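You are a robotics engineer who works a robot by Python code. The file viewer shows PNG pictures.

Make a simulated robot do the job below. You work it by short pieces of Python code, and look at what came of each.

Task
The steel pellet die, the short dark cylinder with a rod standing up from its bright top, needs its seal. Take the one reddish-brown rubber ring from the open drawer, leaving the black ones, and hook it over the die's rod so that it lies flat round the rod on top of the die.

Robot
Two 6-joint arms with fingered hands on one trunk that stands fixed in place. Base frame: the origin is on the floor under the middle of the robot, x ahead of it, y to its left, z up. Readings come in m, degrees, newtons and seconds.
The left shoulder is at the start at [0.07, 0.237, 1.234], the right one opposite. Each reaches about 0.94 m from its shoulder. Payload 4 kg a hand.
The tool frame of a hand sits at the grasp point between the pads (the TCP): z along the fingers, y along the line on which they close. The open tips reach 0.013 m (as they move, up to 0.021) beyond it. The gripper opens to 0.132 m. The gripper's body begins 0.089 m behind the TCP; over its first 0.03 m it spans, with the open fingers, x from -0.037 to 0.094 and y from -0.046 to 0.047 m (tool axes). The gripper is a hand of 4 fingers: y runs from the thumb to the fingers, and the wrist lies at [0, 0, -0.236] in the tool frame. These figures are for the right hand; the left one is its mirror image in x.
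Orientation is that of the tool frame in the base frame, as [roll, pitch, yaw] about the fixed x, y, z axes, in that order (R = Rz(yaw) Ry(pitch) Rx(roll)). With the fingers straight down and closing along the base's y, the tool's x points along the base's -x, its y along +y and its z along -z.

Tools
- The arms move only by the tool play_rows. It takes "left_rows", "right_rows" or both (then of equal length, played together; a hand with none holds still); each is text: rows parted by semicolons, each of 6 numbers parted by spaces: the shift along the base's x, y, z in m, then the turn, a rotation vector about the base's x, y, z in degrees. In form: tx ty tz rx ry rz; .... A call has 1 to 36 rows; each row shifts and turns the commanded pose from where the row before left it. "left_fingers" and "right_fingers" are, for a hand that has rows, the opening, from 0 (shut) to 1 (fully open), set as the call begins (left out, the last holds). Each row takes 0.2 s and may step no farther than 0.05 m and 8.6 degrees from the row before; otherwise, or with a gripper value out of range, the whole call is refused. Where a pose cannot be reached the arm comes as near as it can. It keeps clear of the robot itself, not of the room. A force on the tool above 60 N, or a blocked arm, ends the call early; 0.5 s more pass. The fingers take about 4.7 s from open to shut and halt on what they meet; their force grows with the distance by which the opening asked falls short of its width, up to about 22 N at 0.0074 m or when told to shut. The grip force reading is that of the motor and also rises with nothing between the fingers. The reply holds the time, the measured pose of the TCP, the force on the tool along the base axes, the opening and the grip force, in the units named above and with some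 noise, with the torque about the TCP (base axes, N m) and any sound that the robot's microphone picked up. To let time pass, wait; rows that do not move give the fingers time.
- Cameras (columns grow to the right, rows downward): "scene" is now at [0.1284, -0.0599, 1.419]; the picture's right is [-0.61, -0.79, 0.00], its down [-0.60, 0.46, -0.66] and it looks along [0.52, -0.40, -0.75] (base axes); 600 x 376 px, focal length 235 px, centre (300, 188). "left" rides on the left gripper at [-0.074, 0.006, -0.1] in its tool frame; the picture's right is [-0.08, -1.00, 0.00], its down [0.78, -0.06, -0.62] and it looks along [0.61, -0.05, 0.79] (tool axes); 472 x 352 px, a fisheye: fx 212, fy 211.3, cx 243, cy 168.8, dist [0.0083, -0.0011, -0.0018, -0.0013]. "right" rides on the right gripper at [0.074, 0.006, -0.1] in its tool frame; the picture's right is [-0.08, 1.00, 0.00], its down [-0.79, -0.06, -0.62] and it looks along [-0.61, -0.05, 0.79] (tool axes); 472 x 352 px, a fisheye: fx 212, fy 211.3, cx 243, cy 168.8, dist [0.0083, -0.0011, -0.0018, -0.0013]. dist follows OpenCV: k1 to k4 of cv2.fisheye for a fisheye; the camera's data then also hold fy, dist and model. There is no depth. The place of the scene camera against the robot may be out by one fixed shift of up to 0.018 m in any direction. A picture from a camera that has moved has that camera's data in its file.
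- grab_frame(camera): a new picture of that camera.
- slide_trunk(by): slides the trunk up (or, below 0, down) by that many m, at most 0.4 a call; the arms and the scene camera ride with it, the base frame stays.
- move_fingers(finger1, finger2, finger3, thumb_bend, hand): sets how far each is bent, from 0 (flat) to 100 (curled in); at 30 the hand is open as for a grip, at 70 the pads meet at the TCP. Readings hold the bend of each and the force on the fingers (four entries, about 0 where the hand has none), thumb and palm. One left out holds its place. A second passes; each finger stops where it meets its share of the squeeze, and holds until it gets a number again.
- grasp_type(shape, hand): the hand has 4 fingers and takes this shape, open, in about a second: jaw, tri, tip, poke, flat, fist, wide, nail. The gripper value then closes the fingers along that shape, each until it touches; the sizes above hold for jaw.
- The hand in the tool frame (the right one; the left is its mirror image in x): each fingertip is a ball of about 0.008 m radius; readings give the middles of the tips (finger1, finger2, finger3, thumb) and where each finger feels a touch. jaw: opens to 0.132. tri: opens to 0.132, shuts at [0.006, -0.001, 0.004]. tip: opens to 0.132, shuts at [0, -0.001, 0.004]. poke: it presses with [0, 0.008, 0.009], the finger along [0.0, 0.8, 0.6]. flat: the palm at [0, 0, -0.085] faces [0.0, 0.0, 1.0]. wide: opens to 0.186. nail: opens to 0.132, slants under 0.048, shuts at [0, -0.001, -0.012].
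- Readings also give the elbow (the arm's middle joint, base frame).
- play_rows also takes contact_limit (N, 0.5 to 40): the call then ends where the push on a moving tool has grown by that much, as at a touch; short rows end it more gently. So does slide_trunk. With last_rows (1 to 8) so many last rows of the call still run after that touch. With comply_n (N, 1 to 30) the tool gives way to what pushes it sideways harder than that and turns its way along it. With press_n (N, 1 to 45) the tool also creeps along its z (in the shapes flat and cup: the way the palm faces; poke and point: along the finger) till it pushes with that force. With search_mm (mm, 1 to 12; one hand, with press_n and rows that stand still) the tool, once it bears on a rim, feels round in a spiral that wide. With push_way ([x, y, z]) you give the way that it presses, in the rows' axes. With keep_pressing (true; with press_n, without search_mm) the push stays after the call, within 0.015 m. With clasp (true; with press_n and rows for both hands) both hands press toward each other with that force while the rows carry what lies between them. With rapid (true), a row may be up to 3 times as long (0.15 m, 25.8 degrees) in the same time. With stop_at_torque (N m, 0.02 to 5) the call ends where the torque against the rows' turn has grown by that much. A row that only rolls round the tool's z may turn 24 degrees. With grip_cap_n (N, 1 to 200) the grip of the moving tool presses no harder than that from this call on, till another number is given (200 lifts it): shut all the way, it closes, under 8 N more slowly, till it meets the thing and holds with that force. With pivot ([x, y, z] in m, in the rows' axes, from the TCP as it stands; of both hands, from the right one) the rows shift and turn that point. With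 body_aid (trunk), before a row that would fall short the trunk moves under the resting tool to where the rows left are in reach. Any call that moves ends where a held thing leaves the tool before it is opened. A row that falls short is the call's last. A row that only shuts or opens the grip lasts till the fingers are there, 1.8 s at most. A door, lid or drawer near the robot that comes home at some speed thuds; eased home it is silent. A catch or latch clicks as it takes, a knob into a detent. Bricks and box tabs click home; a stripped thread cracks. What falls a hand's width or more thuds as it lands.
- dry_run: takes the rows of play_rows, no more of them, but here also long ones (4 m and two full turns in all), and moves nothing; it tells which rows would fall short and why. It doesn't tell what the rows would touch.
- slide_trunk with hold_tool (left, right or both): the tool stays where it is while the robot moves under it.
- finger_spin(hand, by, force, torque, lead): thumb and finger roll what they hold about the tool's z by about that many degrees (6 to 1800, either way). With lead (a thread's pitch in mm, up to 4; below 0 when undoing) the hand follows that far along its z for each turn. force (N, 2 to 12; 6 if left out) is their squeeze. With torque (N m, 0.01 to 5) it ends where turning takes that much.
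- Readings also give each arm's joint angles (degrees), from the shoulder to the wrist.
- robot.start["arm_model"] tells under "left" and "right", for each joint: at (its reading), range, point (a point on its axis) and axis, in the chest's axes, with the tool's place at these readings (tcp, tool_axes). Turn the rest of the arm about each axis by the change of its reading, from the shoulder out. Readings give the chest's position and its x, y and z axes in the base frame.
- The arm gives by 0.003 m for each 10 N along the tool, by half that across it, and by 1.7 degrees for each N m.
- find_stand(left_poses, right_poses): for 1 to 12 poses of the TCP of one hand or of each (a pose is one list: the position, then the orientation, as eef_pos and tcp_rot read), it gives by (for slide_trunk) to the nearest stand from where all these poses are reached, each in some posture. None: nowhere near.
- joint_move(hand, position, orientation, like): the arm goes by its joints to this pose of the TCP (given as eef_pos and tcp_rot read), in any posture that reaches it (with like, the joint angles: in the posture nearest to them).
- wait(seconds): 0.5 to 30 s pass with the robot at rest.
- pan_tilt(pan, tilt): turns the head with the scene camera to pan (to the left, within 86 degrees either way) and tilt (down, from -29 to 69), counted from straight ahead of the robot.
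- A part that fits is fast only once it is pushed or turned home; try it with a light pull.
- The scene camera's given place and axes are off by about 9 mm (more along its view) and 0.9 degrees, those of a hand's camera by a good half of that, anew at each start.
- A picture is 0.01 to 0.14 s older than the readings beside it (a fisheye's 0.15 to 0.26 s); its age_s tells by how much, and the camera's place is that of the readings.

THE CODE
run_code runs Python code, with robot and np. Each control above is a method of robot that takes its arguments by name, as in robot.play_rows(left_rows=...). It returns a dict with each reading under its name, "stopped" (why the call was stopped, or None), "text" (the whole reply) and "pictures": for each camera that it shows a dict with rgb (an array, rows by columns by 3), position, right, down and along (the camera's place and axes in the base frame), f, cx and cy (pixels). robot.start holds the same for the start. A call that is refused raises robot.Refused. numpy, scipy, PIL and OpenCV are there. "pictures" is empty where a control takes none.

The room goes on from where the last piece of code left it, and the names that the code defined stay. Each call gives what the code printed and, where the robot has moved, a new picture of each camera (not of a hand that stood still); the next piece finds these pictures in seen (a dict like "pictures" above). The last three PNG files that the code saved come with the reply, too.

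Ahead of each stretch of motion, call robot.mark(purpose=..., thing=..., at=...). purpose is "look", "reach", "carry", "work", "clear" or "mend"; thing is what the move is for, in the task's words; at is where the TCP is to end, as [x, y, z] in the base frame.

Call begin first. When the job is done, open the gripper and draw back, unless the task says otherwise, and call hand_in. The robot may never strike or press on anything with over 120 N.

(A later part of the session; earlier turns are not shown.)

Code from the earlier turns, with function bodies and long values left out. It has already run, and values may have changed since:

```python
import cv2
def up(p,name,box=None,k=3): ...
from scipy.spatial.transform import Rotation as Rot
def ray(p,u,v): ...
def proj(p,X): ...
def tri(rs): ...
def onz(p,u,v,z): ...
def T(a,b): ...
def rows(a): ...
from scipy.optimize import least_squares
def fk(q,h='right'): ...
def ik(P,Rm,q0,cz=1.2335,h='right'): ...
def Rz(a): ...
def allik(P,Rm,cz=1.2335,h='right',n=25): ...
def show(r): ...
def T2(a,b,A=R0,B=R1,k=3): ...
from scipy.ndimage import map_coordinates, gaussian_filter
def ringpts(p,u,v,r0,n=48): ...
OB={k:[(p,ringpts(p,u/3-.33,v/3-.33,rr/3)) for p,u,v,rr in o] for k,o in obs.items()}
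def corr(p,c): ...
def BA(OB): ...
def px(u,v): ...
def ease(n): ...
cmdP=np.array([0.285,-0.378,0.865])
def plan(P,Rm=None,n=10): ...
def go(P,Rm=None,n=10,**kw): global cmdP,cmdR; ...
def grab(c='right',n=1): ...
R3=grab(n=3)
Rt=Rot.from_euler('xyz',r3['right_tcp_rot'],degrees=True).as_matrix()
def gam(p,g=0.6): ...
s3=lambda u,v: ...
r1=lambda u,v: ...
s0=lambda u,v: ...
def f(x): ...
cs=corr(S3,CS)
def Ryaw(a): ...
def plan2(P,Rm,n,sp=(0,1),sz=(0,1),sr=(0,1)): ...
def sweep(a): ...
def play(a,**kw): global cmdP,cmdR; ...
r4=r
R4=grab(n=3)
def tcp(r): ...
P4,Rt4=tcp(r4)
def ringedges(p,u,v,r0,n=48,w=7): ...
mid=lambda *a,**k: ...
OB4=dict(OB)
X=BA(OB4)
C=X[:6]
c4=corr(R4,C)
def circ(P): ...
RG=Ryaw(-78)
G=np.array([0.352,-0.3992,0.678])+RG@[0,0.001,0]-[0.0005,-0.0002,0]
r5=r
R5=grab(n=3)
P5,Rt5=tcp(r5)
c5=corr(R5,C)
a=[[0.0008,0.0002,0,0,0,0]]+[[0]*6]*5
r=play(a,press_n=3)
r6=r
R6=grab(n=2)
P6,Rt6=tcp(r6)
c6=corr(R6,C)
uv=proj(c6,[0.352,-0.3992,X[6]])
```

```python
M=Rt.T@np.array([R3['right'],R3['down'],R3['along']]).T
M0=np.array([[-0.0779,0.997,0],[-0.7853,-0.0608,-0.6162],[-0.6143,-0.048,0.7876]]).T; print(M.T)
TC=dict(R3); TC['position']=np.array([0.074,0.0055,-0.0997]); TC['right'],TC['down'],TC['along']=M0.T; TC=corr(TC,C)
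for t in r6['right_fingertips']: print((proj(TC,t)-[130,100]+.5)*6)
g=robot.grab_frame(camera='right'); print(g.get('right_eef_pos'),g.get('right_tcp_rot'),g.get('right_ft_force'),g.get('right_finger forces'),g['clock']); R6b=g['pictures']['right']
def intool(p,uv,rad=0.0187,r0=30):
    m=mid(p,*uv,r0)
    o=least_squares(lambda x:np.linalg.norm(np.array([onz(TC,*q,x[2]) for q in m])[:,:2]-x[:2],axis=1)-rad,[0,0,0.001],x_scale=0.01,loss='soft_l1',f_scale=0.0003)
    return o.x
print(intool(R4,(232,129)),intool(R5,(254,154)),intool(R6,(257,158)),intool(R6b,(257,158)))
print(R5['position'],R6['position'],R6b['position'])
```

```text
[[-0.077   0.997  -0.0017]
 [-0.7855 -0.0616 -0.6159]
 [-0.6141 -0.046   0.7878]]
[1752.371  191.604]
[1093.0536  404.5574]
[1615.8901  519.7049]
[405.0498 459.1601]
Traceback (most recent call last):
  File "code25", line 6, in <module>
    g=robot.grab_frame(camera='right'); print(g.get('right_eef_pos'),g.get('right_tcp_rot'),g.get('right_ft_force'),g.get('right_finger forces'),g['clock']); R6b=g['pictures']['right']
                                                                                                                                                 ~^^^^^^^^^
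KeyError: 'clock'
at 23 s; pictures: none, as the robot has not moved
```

```python
R6b=grab()
def intool(p,uv,rad=0.0187,r0=30):
    m=mid(p,*uv,r0)
    o=least_squares(lambda x:np.linalg.norm(np.array([onz(TC,*q,x[2]) for q in m])[:,:2]-x[:2],axis=1)-rad,[0,0,0.001],x_scale=0.01,loss='soft_l1',f_scale=0.0003)
    return o.x
print(intool(R4,(232,129)),intool(R5,(254,154)),intool(R6,(257,158)),intool(R6b,(257,158)))
print(R5['position'],R6['position'],R6b['position'])
for p,r_ in ((R4,r4),(R5,r5),(R6,r6)):
    P_,R_=tcp(r_); print(R_.T@(p['position']-P_))
```

```text
[ 0.0102 -0.0132  0.0179] [-0.0004 -0.0004  0.0036] [-0.0002  0.001  -0.0014] [-0.0003  0.001  -0.0014]
[ 0.3619 -0.472   0.7768] [ 0.3626 -0.4697  0.7721] [ 0.3626 -0.4697  0.7721]
[ 0.0741  0.0047 -0.0999]
[ 0.0744  0.0039 -0.099 ]
[ 0.0719  0.0051 -0.0997]
at 23 s; pictures: none, as the robot has not moved
```

```python
a=[[-0.001,0,0,0,0,0]]+[[0]*6]*6
r=play(a,press_n=3); r7=r
R7=grab(n=2); up(R7,'b.png',(130,100,380,230),6); print(intool(R7,(257,160)))
```

```text
stopped None t 24.6
   right_eef_pos [0.3505, -0.3987, 0.6684]
   right_tcp_rot [-180.0, -0.2, -77.8]
   right_ft_force [0.0, -0.3, 3.8]
   right_mean force [-0.05, -0.19, 1.81]
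   right_wrist_torque [-0.03, 0.06, 0.02]
   right_opening 0.0481
   right_grip_force 0.1
   right_shape nail
   right_bend [1.0, 60.0, 1.0, 42.0]
   right_finger forces [0.1, 2.6, 0.1, 0.1, 0.5, 0.0]
   right_fingertips [[0.0229, 0.1012, -0.0123], [0.0004, 0.0308, -0.011], [-0.0227, 0.1025, -0.011], [-0.0008, -0.0328, -0.0111]]
   right_touch [None, [-0.0002, 0.0278, -0.003], None, [-0.0019, -0.0304, -0.0037]]
   right_joint angles [-13.6, 24.7, 0.0, 90.6, -155.4, 77.0, -11.9]
   right_elbow [0.0232, -0.3885, 1.0118]
   chest position [0.0005, -0.0002, 1.3343]
[ 0.0005  0.0001 -0.0056]
at 25 s; pictures: scene, right, b.png
```

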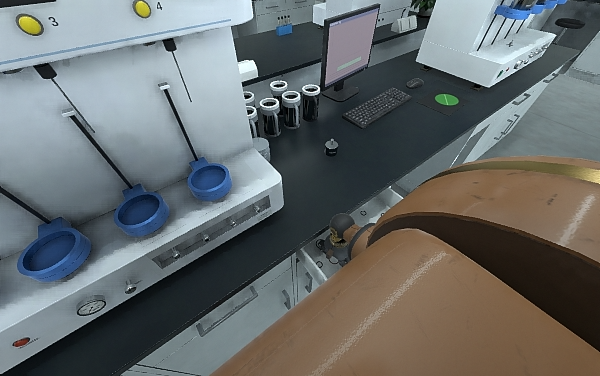

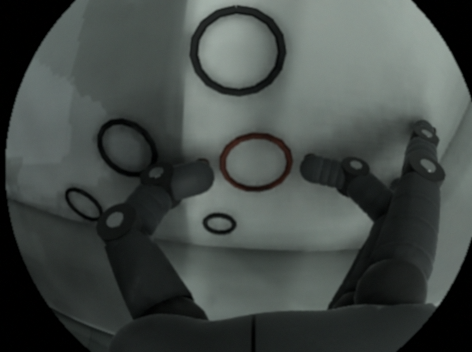

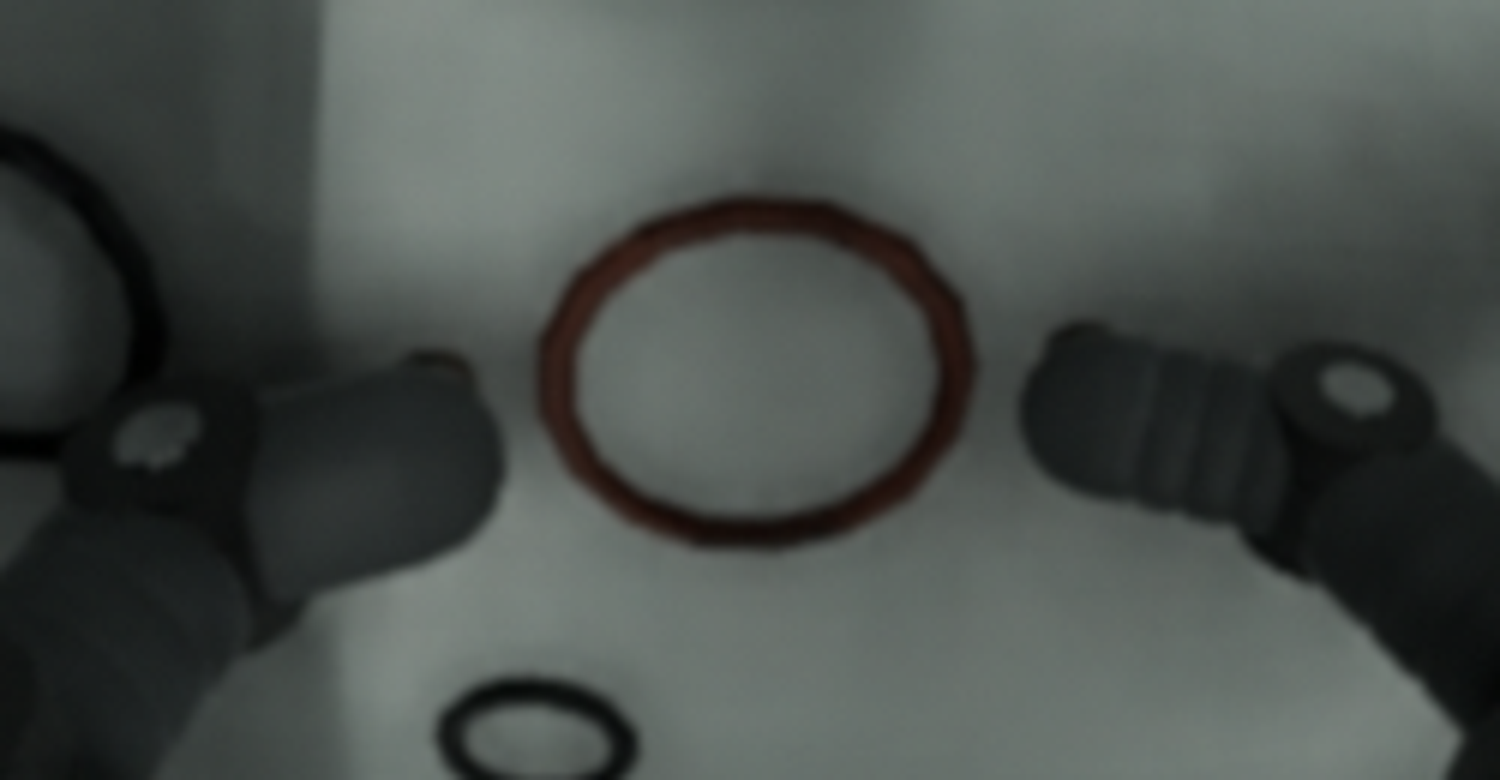

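```python
robot.mark(purpose="reach",thing="reddish-brown rubber ring",at=[0.351,-0.399,0.6685])
r=play([[0]*6]*8,press_n=3,grip_cap_n=5,right_fingers=0); r8=r
R8=grab(n=2); up(R8,'b.png',(130,100,380,230),6)
```

```text
stopped None t 27.3
   right_eef_pos [0.3491, -0.398, 0.6724]
   right_tcp_rot [179.2, 0.0, -77.9]
   right_ft_force [-1.0, -0.7, 4.1]
   right_mean force [-1.53, -0.58, 4.66]
   right_wrist_torque [-0.11, 0.4, -0.01]
   right_opening 0.0173
   right_grip_force 5.5
   right_shape nail
   right_bend [9.0, 72.0, 9.0, 53.0]
   right_finger forces [2.1, 2.2, 2.1, 0.0, 2.2, 0.0]
   right_fingertips [[0.0235, 0.0933, -0.0053], [-0.0004, 0.0139, -0.0126], [-0.0232, 0.0934, -0.0046], [-0.0004, -0.0191, -0.0131]]
   right_touch [[0.0229, 0.0941, 0.0015], [0.0004, 0.0099, -0.0053], [-0.023, 0.0944, 0.0005], [-0.0004, -0.0113, -0.0039]]
   right_joint angles [-13.4, 24.8, 0.0, 91.0, -155.5, 78.2, -11.8]
   right_elbow [0.0267, -0.3848, 1.0092]
   chest position [0.0003, -0.0002, 1.3343]
at 27 s; pictures: scene, right, b.png
```

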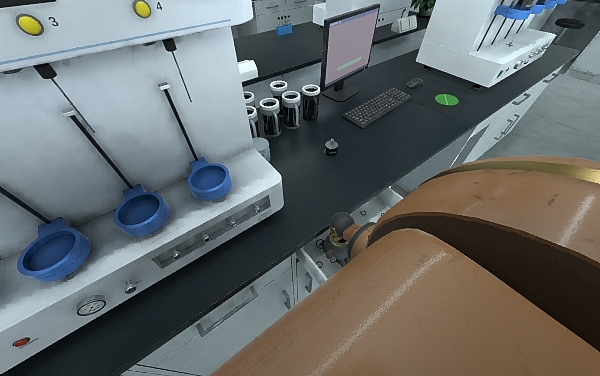

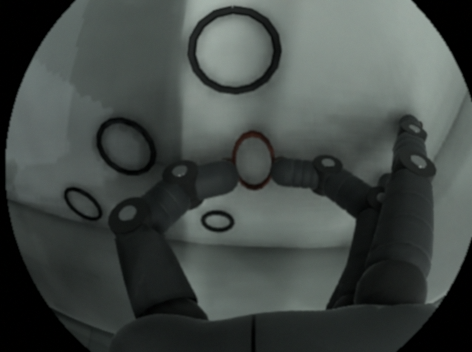

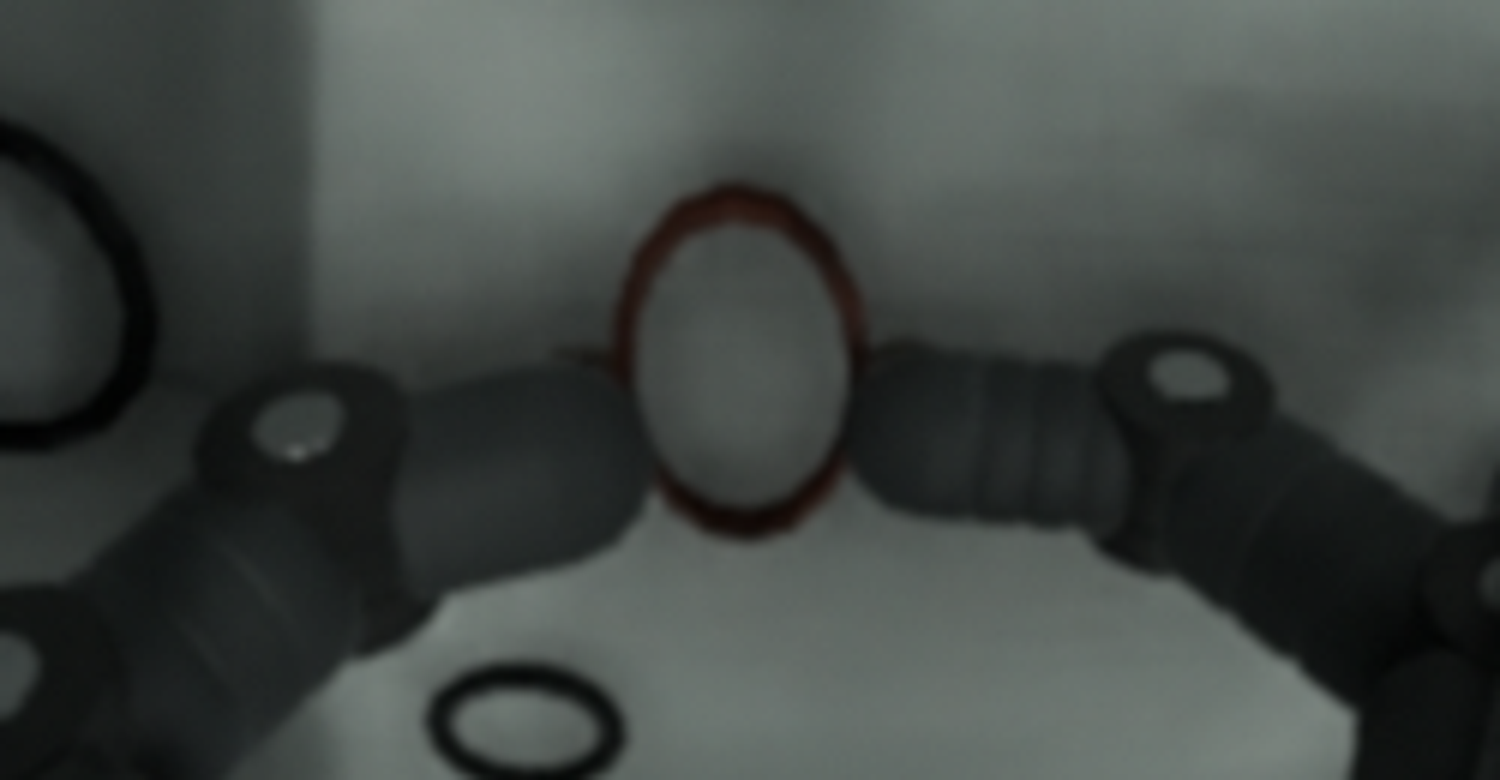

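```python
from scipy.interpolate import PchipInterpolator, CubicSpline
def Rt_(yaw,tilt): return Ryaw(yaw)@Rot.from_euler('y',tilt,degrees=True).as_matrix()
print(Rt_(-34,12)[:,2])
qd=[55,35,0,35,-160,90,-80]
for czz in (1.3343,1.25,1.2):
  for tl in (0,6,10,14,18):
    print(czz,tl,[(q.round(0),round(e,4)) for q,e in [ik(np.array([0.669,-0.645,z]),Rt_(-34,tl),qd,czz) for z in (0.89,0.94)]])
```

```text
[ 0.1724 -0.1163 -0.9781]
1.3343 0 [(array([  62.,   33.,    0.,   13., -164.,   72.,  -89.]), np.float64(0.035)), (array([  64.,   34.,    0.,   17., -164.,   80.,  -89.]), np.float64(0.0278))]
1.3343 6 [(array([  62.,   33.,    0.,   13., -164.,   69.,  -89.]), np.float64(0.0198)), (array([  63.,   34.,    0.,   19., -164.,   78.,  -88.]), np.float64(0.0128))]
1.3343 10 [(array([  61.,   33.,    0.,   14., -164.,   67.,  -89.]), np.float64(0.0099)), (array([  61.,   34.,    0.,   23., -164.,   77.,  -87.]), np.float64(0.0035))]
1.3343 14 [(array([  59.,   33.,    0.,   17., -164.,   66.,  -88.]), np.float64(0.0003)), (array([  54.,   35.,    0.,   34., -162.,   78.,  -84.]), np.float64(0.0))]
1.3343 18 [(array([  48.,   34.,    0.,   34., -160.,   69.,  -83.]), np.float64(0.0)), (array([  47.,   36.,    0.,   43., -159.,   78.,  -81.]), np.float64(0.0))]
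1.25 0 [(array([  66.,   35.,    0.,   20., -164.,   85.,  -89.]), np.float64(0.0249)), (array([  67.,   36.,    0.,   25., -164.,   92.,  -88.]), np.float64(0.0235))]
1.25 6 [(array([  63.,   35.,    0.,   24., -164.,   83.,  -88.]), np.float64(0.0104)), (array([  64.,   36.,    0.,   30., -164.,   91.,  -87.]), np.float64(0.0097))]
1.25 10 [(array([  60.,   35.,    0.,   28., -164.,   83.,  -86.]), np.float64(0.0017)), (array([  62.,   36.,    0.,   35., -164.,   90.,  -85.]), np.float64(0.0015))]
1.25 14 [(array([  54.,   36.,    0.,   39., -161.,   84.,  -83.]), np.float64(0.0)), (array([  56.,   37.,    0.,   44., -161.,   90.,  -83.]), np.float64(0.0))]
1.25 18 [(array([  48.,   37.,    0.,   47., -159.,   83.,  -80.]), np.float64(0.0)), (array([  50.,   38.,    0.,   51., -159.,   89.,  -80.]), np.float64(0.0))]
1.2 0 [(array([  67.,   36.,    0.,   25., -164.,   92.,  -88.]), np.float64(0.0235)), (array([  69.,   37.,    0.,   30., -164.,   98.,  -88.]), np.float64(0.025))]
1.2 6 [(array([  64.,   36.,    0.,   30., -164.,   91.,  -87.]), np.float64(0.0097)), (array([  66.,   37.,    0.,   35., -164.,   97.,  -86.]), np.float64(0.0118))]
1.2 10 [(array([  62.,   36.,    0.,   35., -164.,   90.,  -85.]), np.float64(0.0015)), (array([  64.,   37.,    0.,   39., -164.,   96.,  -85.]), np.float64(0.0039))]
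1.2 14 [(array([  56.,   37.,    0.,   44., -161.,   90.,  -83.]), np.float64(0.0)), (array([  59.,   38.,    0.,   46., -162.,   96.,  -83.]), np.float64(0.0))]
1.2 18 [(array([  50.,   38.,    0.,   51., -159.,   89.,  -80.]), np.float64(0.0)), (array([  54.,   39.,    0.,   54., -160.,   95.,  -80.]), np.float64(0.0))]
at 27 s; pictures: none, as the robot has not moved
```

```python
robot.mark(purpose="carry",thing="reddish-brown rubber ring",at=[0.668,-0.645,0.895])
r=play([[0,0,0.004,0,0,0],[0,0,0.008,0,0,0],[-0.002,0,0.008,0,0,0],[-0.004,0,0.008,0,0,0]]); r9=r
R9=grab(n=2); up(R9,'b.png',(130,100,380,230),6); print(cmdP)
```

```text
stopped None t 28.6
   right_eef_pos [0.3433, -0.3991, 0.6992]
   right_tcp_rot [-180.0, -0.2, -77.8]
   right_ft_force [0.5, 0.5, -0.4]
   right_wrist_torque [-0.02, -0.03, 0.01]
   right_opening 0.0137
   right_grip_force 5.0
   right_shape nail
   right_bend [12.0, 72.0, 12.0, 55.0]
   right_finger forces [0.1, 3.6, 0.0, 0.0, 3.6, 0.0]
   right_fingertips [[0.023, 0.0911, -0.0032], [0.0003, 0.0133, -0.0112], [-0.0229, 0.0908, -0.0027], [0.0004, -0.0168, -0.0136]]
   right_touch [None, [0.0003, 0.0081, -0.0044], None, [0.0, -0.0111, -0.0045]]
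   right_joint angles [-16.2, 27.8, 0.0, 97.4, -153.2, 80.3, -8.7]
   right_elbow [0.0095, -0.4018, 1.0189]
   chest position [0.0007, -0.0005, 1.3343]
[ 0.3431 -0.398   0.7004]
at 29 s; pictures: scene, right, b.png
```

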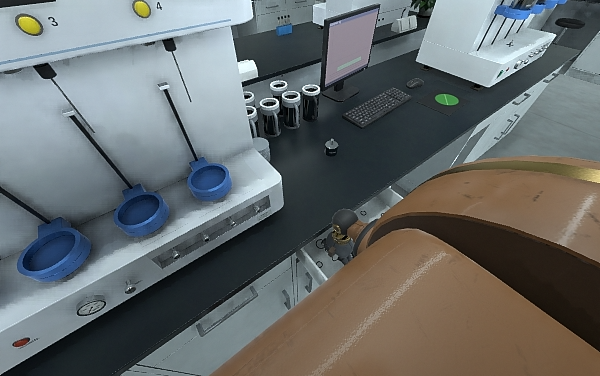

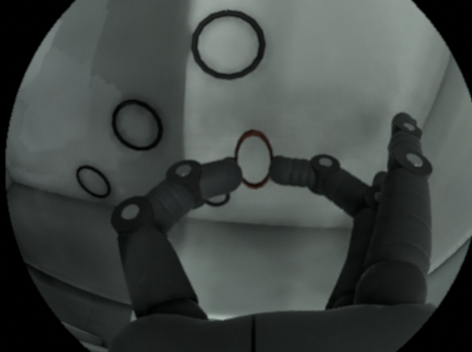

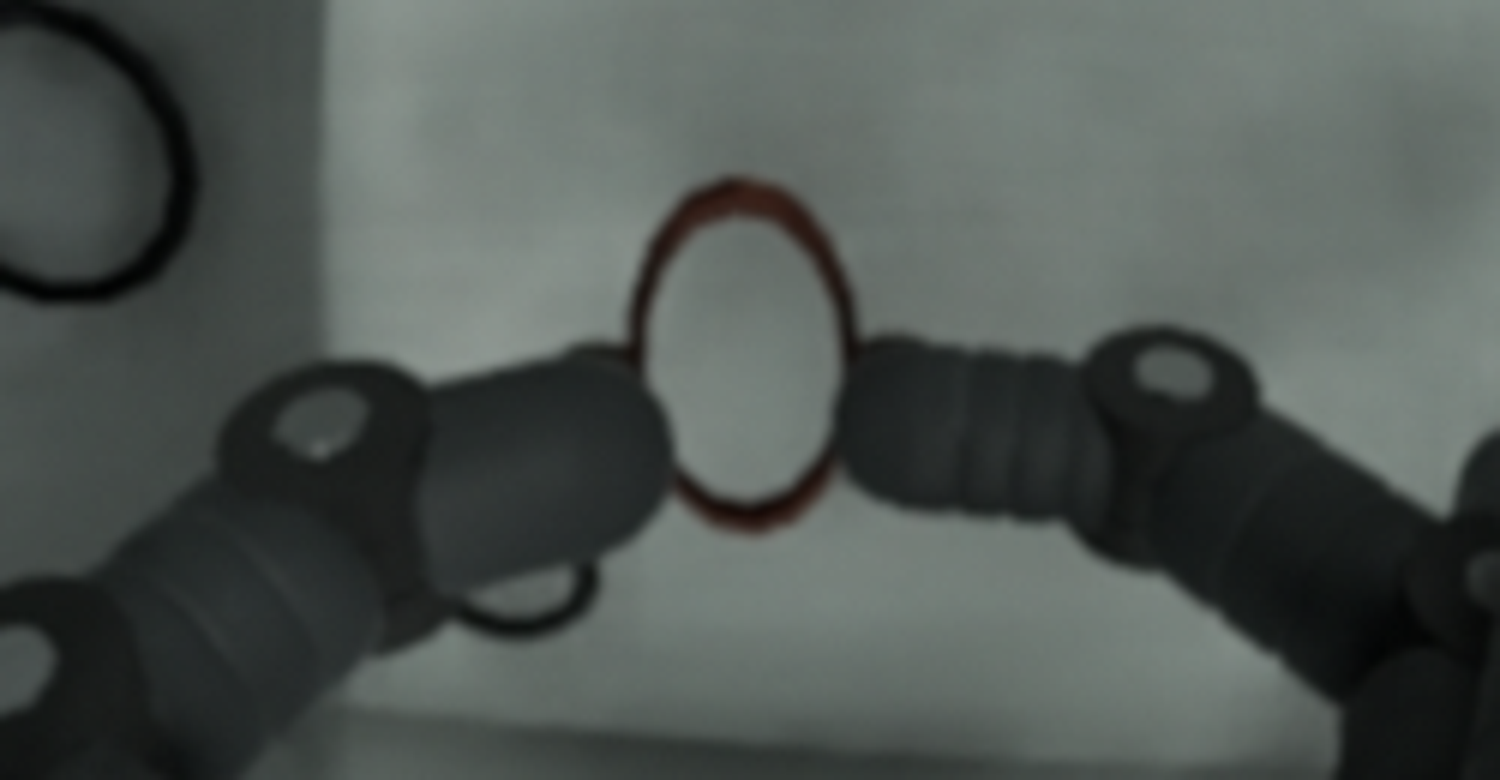

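```python
def spline(W,n):
    # W: list of (x,y,z,yaw,tilt)
    W=np.array(W,float); sarc=np.r_[0,np.cumsum(np.linalg.norm(np.diff(W[:,:3],axis=0),axis=1))]; f=PchipInterpolator(sarc/sarc[-1],W)
    t=np.linspace(0,1,n+1); Q=f(3*t**2-2*t**3)
    return [np.r_[b[:3]-a_[:3],np.degrees(Rot.from_matrix(Rt_(*b[3:])@Rt_(*a_[3:]).T).as_rotvec())] for a_,b in zip(Q,Q[1:])],Q
a1,Q1=spline([list(cmdP)+[-78,0],[0.326,-0.394,0.725,-68,0]],6)
a2,Q2=spline([[0.326,-0.394,0.725,-68,0],[0.314,-0.388,0.77,-58,0],[0.314,-0.385,0.83,-50,0],[0.345,-0.395,0.90,-42,2],[0.44,-0.465,0.955,-34,7],[0.55,-0.555,0.972,-34,12],[0.625,-0.614,0.968,-34,16]],26)
q=r9['right_joint angles']
for w in np.r_[Q1,Q2]:
    Rm=Rt_(*w[3:]); q,e=ik(w[:3],Rm,q,1.3343); P=w[:3]
    print(w.round(3),q.round(0),round(e,4),'cam',(P+Rm@[0.094,-0.008,-0.09])[[0,2]].round(3),'f3',(P+Rm@[-0.023,0.092,-0.003])[[0,2]].round(3),'th',(P+Rm@[0,-0.064,-0.05])[[0,2]].round(3))
print(robot.dry_run(right_rows=rows(a1+a2))['text'])
```

```text
[  0.343  -0.398   0.7   -78.      0.   ] [ -16.   28.    0.   97. -153.   80.   -8.] 0.0 cam [0.37 0.79] f3 [0.248 0.703] th [0.406 0.75 ]
[  0.342  -0.398   0.702 -77.259   0.   ] [ -17.   28.    0.   98. -153.   80.   -9.] 0.0 cam [0.37  0.792] f3 [0.247 0.705] th [0.404 0.752]
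[  0.339  -0.397   0.707 -75.407   0.   ] [ -17.   29.    0.   99. -152.   81.  -10.] 0.0 cam [0.37  0.797] f3 [0.244 0.71 ] th [0.401 0.757]
[  0.335  -0.396   0.713 -73.      0.   ] [ -18.   29.    0.  101. -152.   81.  -12.] 0.0 cam [0.37  0.803] f3 [0.24  0.716] th [0.396 0.763]
[  0.33   -0.395   0.719 -70.593   0.   ] [ -19.   30.    0.  103. -151.   82.  -13.] 0.0 cam [0.369 0.809] f3 [0.236 0.722] th [0.391 0.769]
[  0.327  -0.394   0.723 -68.741   0.   ] [ -20.   31.    0.  104. -151.   82.  -14.] 0.0 cam [0.369 0.813] f3 [0.233 0.726] th [0.387 0.773]
[  0.326  -0.394   0.725 -68.      0.   ] [ -20.   31.    0.  104. -151.   82.  -15.] 0.0 cam [0.369 0.815] f3 [0.232 0.728] th [0.385 0.775]
[  0.326  -0.394   0.725 -68.      0.   ] [ -20.   31.    0.  104. -151.   82.  -15.] 0.0 cam [0.369 0.815] f3 [0.232 0.728] th [0.385 0.775]
[  0.325  -0.394   0.727 -67.41    0.   ] [ -21.   31.    0.  105. -151.   82.  -15.] 0.0 cam [0.369 0.817] f3 [0.231 0.73 ] th [0.384 0.777]
[  0.323  -0.393   0.734 -65.736   0.   ] [ -21.   32.    0.  106. -150.   83.  -16.] 0.0 cam [0.368 0.824] f3 [0.229 0.737] th [0.381 0.784]
[  0.319  -0.391   0.744 -63.191   0.   ] [ -22.   34.    0.  109. -149.   83.  -17.] 0.0 cam [0.368 0.834] f3 [0.226 0.747] th [0.376 0.794]
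[  0.315  -0.389   0.759 -60.104   0.   ] [ -24.   35.    0.  111. -148.   84.  -18.] 0.0 cam [0.369 0.849] f3 [0.224 0.762] th [0.371 0.809]
[  0.314  -0.388   0.776 -56.952   0.   ] [ -24.   38.    0.  115. -146.   86.  -18.] 0.0 cam [0.372 0.866] f3 [0.224 0.779] th [0.368 0.826]
[  0.314  -0.386   0.798 -53.927   0.   ] [ -25.   41.    0.  118. -143.   87.  -18.] 0.0 cam [0.376 0.888] f3 [0.226 0.801] th [0.366 0.848]
[  0.314  -0.385   0.822 -50.98    0.   ] [ -25.   46.    0.  121. -140.   88.  -17.] 0.0 cam [0.379 0.912] f3 [0.228 0.825] th [0.364 0.872]
[  0.317  -0.386   0.848 -47.931   0.174] [ -26.   51.    0.  125. -136.   88.  -16.] 0.0 cam [0.385 0.938] f3 [0.233 0.851] th [0.364 0.898]
[  0.328  -0.389   0.875 -44.868   0.943] [ -24.   56.    0.  127. -131.   88.  -15.] 0.0 cam [0.399 0.967] f3 [0.247 0.878] th [0.373 0.925]
[  0.344  -0.395   0.899 -42.137   1.947] [ -21.   60.    0.  127. -128.   89.  -16.] 0.0 cam [0.417 0.992] f3 [0.265 0.901] th [0.386 0.949]
[  0.362  -0.404   0.916 -39.606   2.983] [ -18.   62.    0.  126. -126.   90.  -19.] 0.0 cam [0.436 1.011] f3 [0.286 0.918] th [0.401 0.966]
[  0.385  -0.421   0.932 -37.059   4.21 ] [ -14.   63.    0.  124. -124.   91.  -23.] 0.0 cam [0.459 1.029] f3 [0.311 0.933] th [0.421 0.982]
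[  0.41   -0.441   0.945 -35.022   5.517] [ -10.   63.    0.  120. -123.   92.  -29.] 0.0 cam [0.484 1.043] f3 [0.338 0.946] th [0.443 0.995]
[  0.435  -0.461   0.954 -34.029   6.776] [  -5.   61.    0.  115. -124.   94.  -34.] 0.0 cam [0.508 1.054] f3 [0.365 0.954] th [0.466 1.003]
[  0.459  -0.48    0.96  -34.      7.904] [   0.   58.    0.  111. -127.   96.  -39.] 0.0 cam [0.531 1.062] f3 [0.388 0.959] th [0.489 1.009]
[  0.483  -0.499   0.965 -34.      8.95 ] [   5.   55.    0.  106. -130.   98.  -44.] 0.0 cam [0.552 1.068] f3 [0.412 0.964] th [0.512 1.014]
[  0.505  -0.518   0.969 -34.      9.947] [  10.   52.    0.  100. -133.   99.  -49.] 0.0 cam [0.574 1.073] f3 [0.435 0.968] th [0.534 1.018]
[  0.527  -0.536   0.971 -34.     10.92 ] [  14.   50.    0.   95. -136.   99.  -54.] 0.0 cam [0.594 1.077] f3 [0.457 0.97 ] th [0.555 1.02 ]
[  0.548  -0.553   0.972 -34.     11.879] [  19.   48.    0.   90. -139.   98.  -58.] 0.0 cam [0.613 1.079] f3 [0.477 0.97 ] th [0.575 1.021]
[  0.566  -0.568   0.972 -34.     12.814] [  22.   46.    0.   85. -142.   97.  -62.] 0.0 cam [0.63 1.08] f3 [0.496 0.97 ] th [0.593 1.021]
[  0.583  -0.581   0.971 -34.     13.684] [  26.   44.    0.   80. -145.   96.  -65.] 0.0 cam [0.645 1.081] f3 [0.512 0.969] th [0.609 1.02 ]
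[  0.597  -0.592   0.971 -34.     14.456] [  29.   43.    0.   75. -147.   94.  -68.] 0.0 cam [0.658 1.081] f3 [0.527 0.968] th [0.623 1.019]
[  0.609  -0.601   0.97  -34.     15.099] [  31.   42.    0.   71. -149.   93.  -70.] 0.0 cam [0.669 1.081] f3 [0.538 0.967] th [0.634 1.018]
[  0.618  -0.608   0.969 -34.     15.586] [  33.   41.    0.   68. -150.   91.  -71.] 0.0 cam [0.677 1.081] f3 [0.547 0.966] th [0.642 1.017]
[  0.623  -0.613   0.968 -34.     15.893] [  35.   40.    0.   66. -151.   91.  -72.] 0.0 cam [0.682 1.081] f3 [0.553 0.965] th [0.648 1.016]
[  0.625  -0.614   0.968 -34.     16.   ] [  35.   40.    0.   66. -152.   90.  -73.] 0.0 cam [0.684 1.08 ] f3 [0.555 0.965] th [0.649 1.016]
every row is in reach
right fingertips at the last pose, as now bent (base frame): [[0.593, -0.702, 0.975], [0.616, -0.625, 0.977], [0.556, -0.677, 0.963], [0.633, -0.599, 0.979]]
at 29 s; pictures: scene
```

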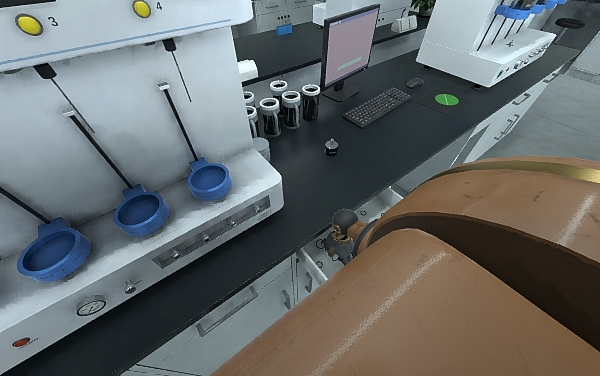

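```python
cmdR=Ryaw(-78)
a1,Q1=spline([list(cmdP)+[-78,0],[0.330,-0.394,0.722,-68,0]],5)
robot.mark(purpose="carry",thing="reddish-brown rubber ring",at=[0.668,-0.645,0.895])
r=play(a1,right_fingers=0.0235/0.132); r10=r
R10=grab(n=2); up(R10,'b.png',(130,100,380,230),6)
```

```text
stopped None t 30.1
   right_eef_pos [0.3316, -0.3951, 0.7212]
   right_tcp_rot [-179.9, -0.3, -67.9]
   right_ft_force [0.3, -0.2, -0.5]
   right_wrist_torque [0.0, -0.03, 0.04]
   right_opening 0.0235
   right_grip_force 0.0
   right_shape nail
   right_bend [3.0, 69.0, 3.0, 51.0]
   right_finger forces [0.1, 0.1, 0.1, 0.0, 0.0, 0.1]
   right_fingertips [[0.0235, 0.0998, -0.0096], [0.0001, 0.0184, -0.0107], [-0.0234, 0.0984, -0.0085], [0.0, -0.0227, -0.012]]
   right_joint angles [-19.4, 30.2, 0.0, 103.0, -151.6, 81.9, -15.5]
   right_elbow [-0.0001, -0.4184, 1.0297]
   chest position [0.0007, -0.0005, 1.3343]
at 30 s; pictures: scene, right, b.png
```

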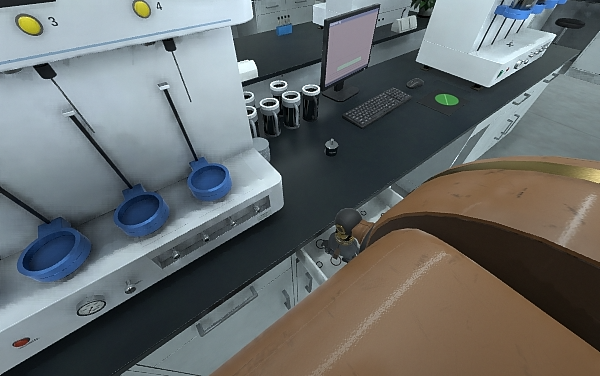

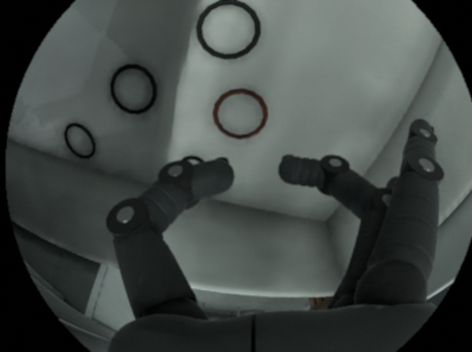

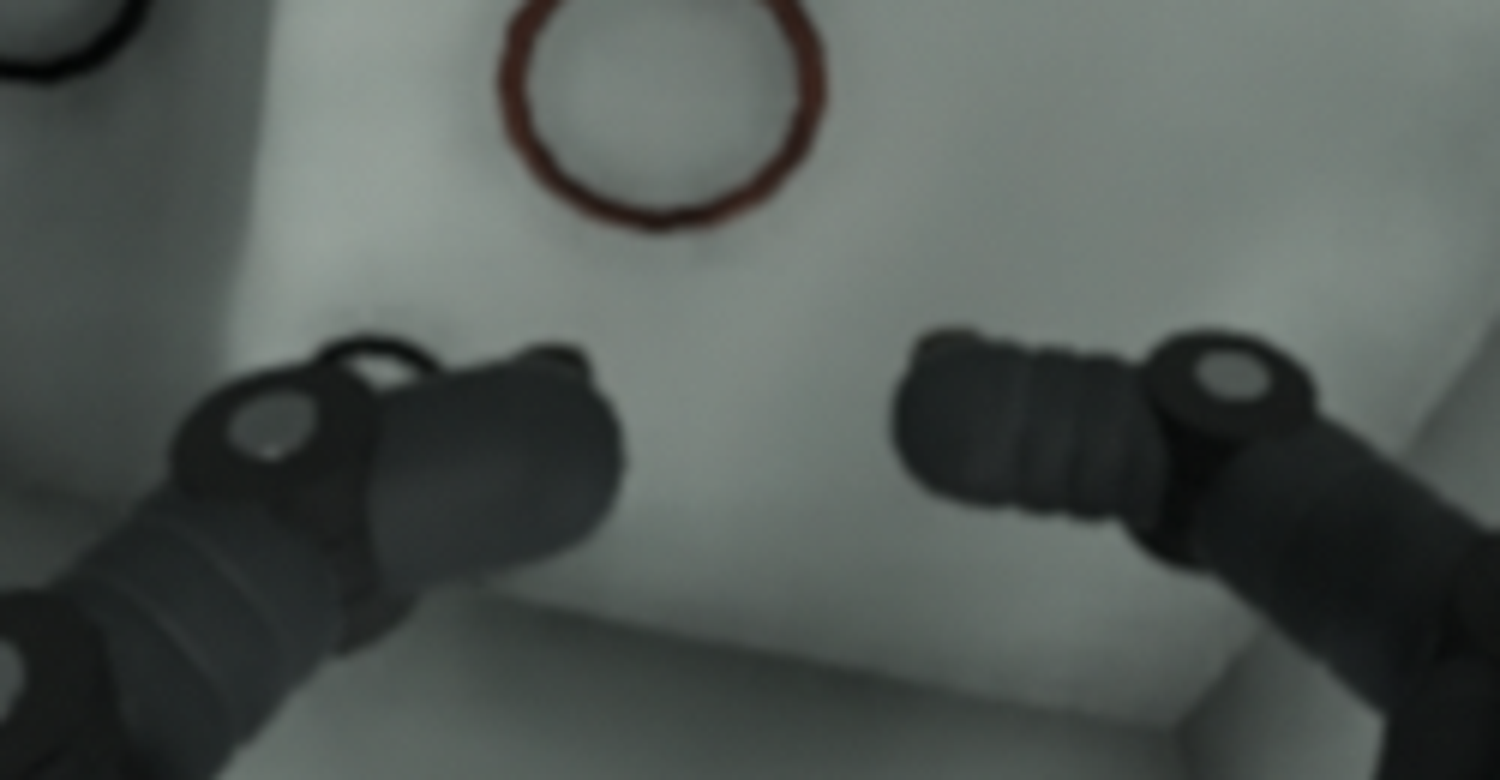

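```python
R10=grab(n=2); t_=intool(R10,(240,113),r0=24); P10,Rt10=tcp(r10); print(t_,P10+Rt10@t_,cmdP+cmdR@t_,cmdP)
c10=corr(R10,C); print(circ(np.array([onz(c10,*q,0.674) for q in mid(R10,240,113,24)])))
print('black b',circ(np.array([onz(c10,*q,0.674) for q in mid(R10,228,29,28)])))
print('rod dia est', 3.0/235*np.dot(np.array([0.667,-0.644,0.916])-cs['position'],cs['along']), 5/212*0.6)
```

```text
[ 0.0084 -0.0086  0.0463] [ 0.3429 -0.3999  0.6749] [ 0.3412 -0.3986  0.6757] [ 0.33  -0.394  0.722]
(array([ 0.3423, -0.3989,  0.0187]), np.float64(0.00012566486753015882))
black b (array([ 0.3681, -0.4566,  0.0188]), np.float64(0.00010375422642317663))
rod dia est 0.012213873336146909 0.014150943396226415
at 30 s; pictures: none, as the robot has not moved
```

```python
robot.mark(purpose="mend",thing="reddish-brown rubber ring",at=[0.3415,-0.399,0.6685])
G=np.array([0.3422,-0.3988,0.674])+cmdR@[0,0.001,0]
r=play(plan2(G,cmdR,9,sp=(0,0.7)),right_fingers=0.047/0.132); r11=r
R11=grab(n=2); up(R11,'b.png',(130,100,380,230),6); print(intool(R11,(255,157)))
```

```text
stopped None t 32.3
   right_eef_pos [0.3428, -0.4004, 0.6701]
   right_tcp_rot [180.0, -0.2, -68.0]
   right_ft_force [-0.3, 0.5, -0.1]
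   right_wrist_torque [0.01, 0.02, 0.02]
   right_opening 0.048
   right_grip_force 0.1
   right_shape nail
   right_bend [0.0, 60.0, 3.0, 42.0]
   right_finger forces [0.0, 0.0, 0.0, 0.0, 0.0, 0.0]
   right_fingertips [[0.0231, 0.1026, -0.0128], [-0.0001, 0.0317, -0.0117], [-0.0225, 0.1002, -0.0092], [-0.0001, -0.0335, -0.013]]
   right_joint angles [-15.0, 25.5, 0.0, 92.2, -155.0, 76.9, -21.0]
   right_elbow [0.0149, -0.3875, 1.0138]
   chest position [0.0007, -0.0005, 1.3343]
[ 0.0004  0.0006 -0.0017]
at 32 s; pictures: scene, right, b.png
```

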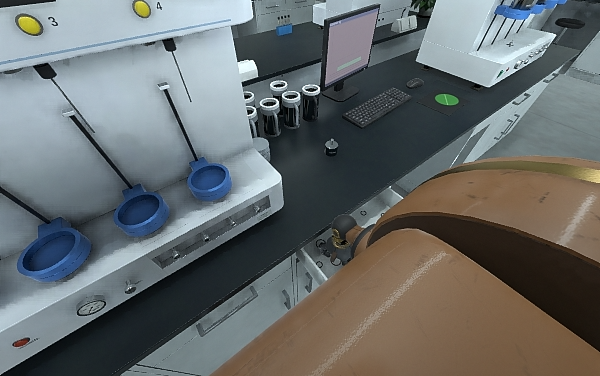

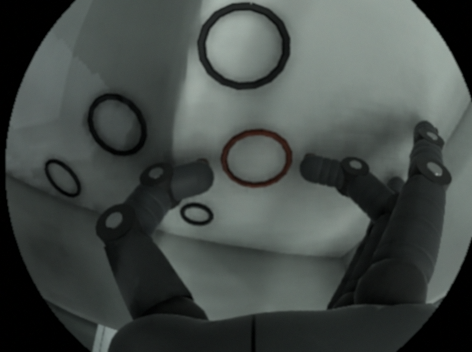

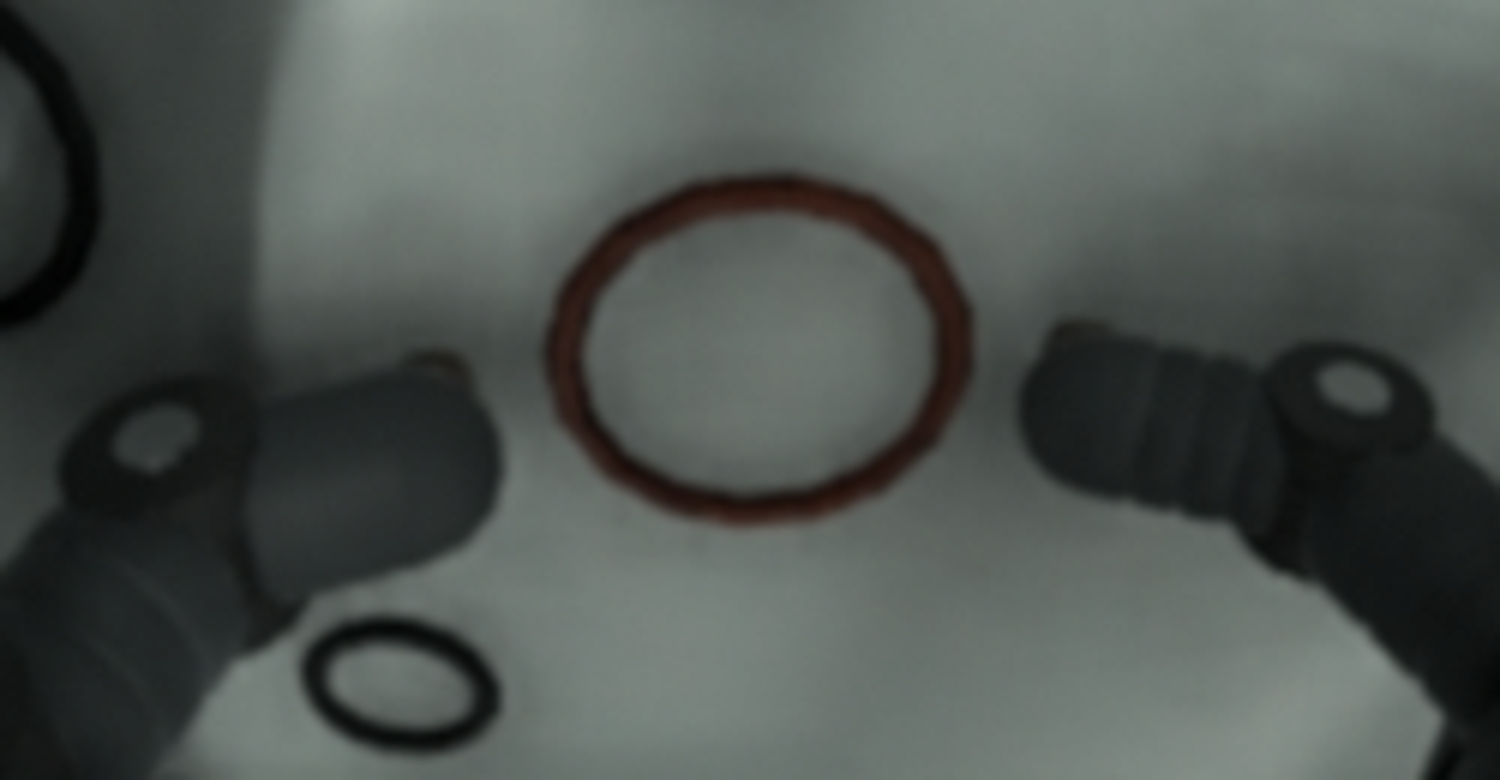

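```python
r=play([[-0.0005,0,0,0,0,0]]+[[0]*6]*6,press_n=3)
if r['right_finger forces'][1]+r['right_finger forces'][4]>1.2:
    r=play([[0]*6]*7,press_n=3,grip_cap_n=5,right_fingers=0.0225/0.132); r12=r
R12=grab(n=2); up(R12,'b.png',(130,100,380,230),6)
```

```text
stopped None t 34.0
   right_eef_pos [0.3432, -0.3998, 0.6687]
   right_tcp_rot [180.0, -0.3, -68.0]
   right_ft_force [-0.7, -0.2, 1.9]
   right_mean force [-0.29, 0.12, 1.93]
   right_wrist_torque [-0.04, 0.07, -0.04]
   right_opening 0.0446
   right_grip_force 0.0
   right_shape nail
   right_bend [0.0, 60.0, 0.0, 42.0]
   right_finger forces [0.1, 2.9, 0.1, 0.0, 0.2, 0.0]
   right_fingertips [[0.0231, 0.1026, -0.0128], [-0.0001, 0.0317, -0.0117], [-0.0231, 0.1032, -0.0127], [-0.0001, -0.0335, -0.013]]
   right_touch [None, [-0.001, 0.0269, -0.0033], None, None]
   right_joint angles [-14.7, 25.2, 0.0, 91.4, -155.2, 76.6, -21.4]
   right_elbow [0.0202, -0.39, 1.0124]
   chest position [0.0005, -0.0002, 1.3343]
stopped None t 36.3
   right_eef_pos [0.3435, -0.3983, 0.6704]
   right_tcp_rot [179.4, -0.2, -67.9]
   right_ft_force [-0.5, 0.3, 4.7]
   right_mean force [-1.16, -0.74, 4.04]
   right_wrist_torque [-0.13, 0.38, 0.01]
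   right_opening 0.0187
   right_grip_force 0.6
   right_shape nail
   right_bend [6.0, 71.0, 6.0, 52.0]
   right_finger forces [1.4, 1.0, 2.6, 0.1, 0.9, 0.1]
   right_fingertips [[0.0226, 0.097, -0.0069], [0.0001, 0.0157, -0.0105], [-0.0222, 0.0964, -0.0072], [-0.0004, -0.0211, -0.0134]]
   right_touch [[0.0229, 0.0968, -0.0012], [-0.0002, 0.0099, -0.0057], [-0.0225, 0.096, -0.0006], [-0.0008, -0.014, -0.0043]]
   right_joint angles [-14.5, 25.2, 0.0, 91.5, -155.2, 77.4, -21.3]
   right_elbow [0.0193, -0.3906, 1.0138]
   chest position [0.0006, -0.0001, 1.3343]
at 36 s; pictures: scene, right, b.png
```

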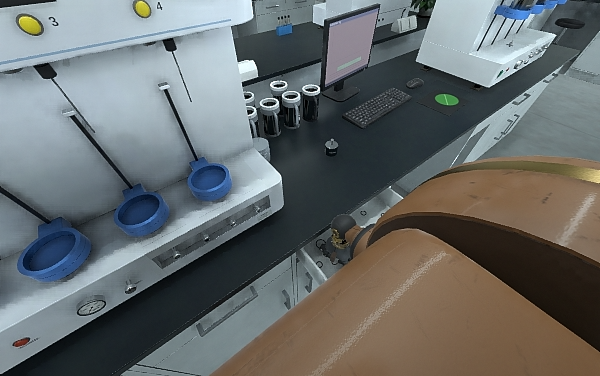

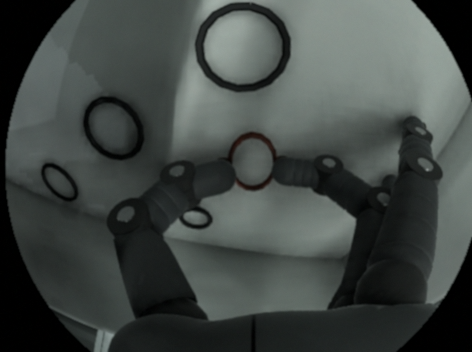

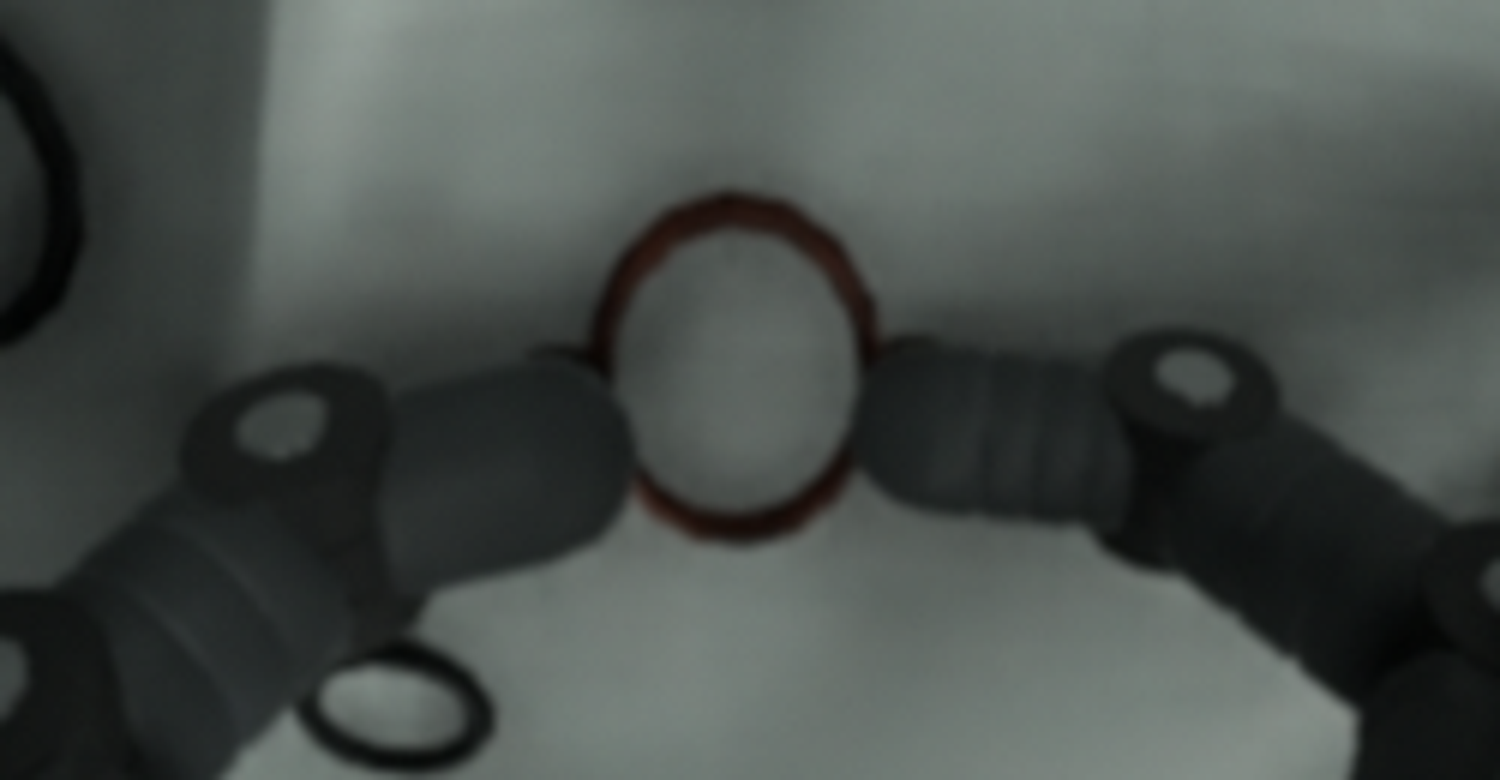

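```python
robot.mark(purpose="carry",thing="reddish-brown rubber ring",at=[0.668,-0.645,0.895])
r=play([[0,0,0.003,0,0,0],[0,0,0.007,0,0,0],[-0.001,0,0.008,0,0,0],[-0.003,0.001,0.008,0,0,0],[-0.003,0.001,0.006,0,0,0]]); r13=r
R13=grab(n=2); up(R13,'b.png',(130,100,380,230),6); print(cmdP)
```

```text
stopped stopped in row 4 (right hand): the held thing left the tool; the commanded pose is now the measured one t 37.3
   right_eef_pos [0.3402, -0.3996, 0.688]
   right_tcp_rot [179.8, 0.3, -67.9]
   right_ft_force [-0.4, 0.2, -0.4]
   right_wrist_torque [0.02, 0.0, 0.0]
   right_opening 0.0214
   right_grip_force 0.1
   right_shape nail
   right_bend [0.0, 69.0, 1.0, 52.0]
   right_finger forces [0.0, 0.0, 0.0, 0.0, 0.0, 0.0]
   right_fingertips [[0.0235, 0.1037, -0.0121], [0.0004, 0.0186, -0.0111], [-0.0235, 0.1013, -0.0115], [0.0006, -0.0208, -0.0125]]
   right_joint angles [-16.1, 27.3, 0.0, 95.4, -153.2, 79.0, -19.5]
   right_elbow [0.0129, -0.4022, 1.0202]
   chest position [0.0007, -0.0005, 1.3343]
[ 0.3402 -0.3996  0.688 ]
at 37 s; pictures: scene, right, b.png
```

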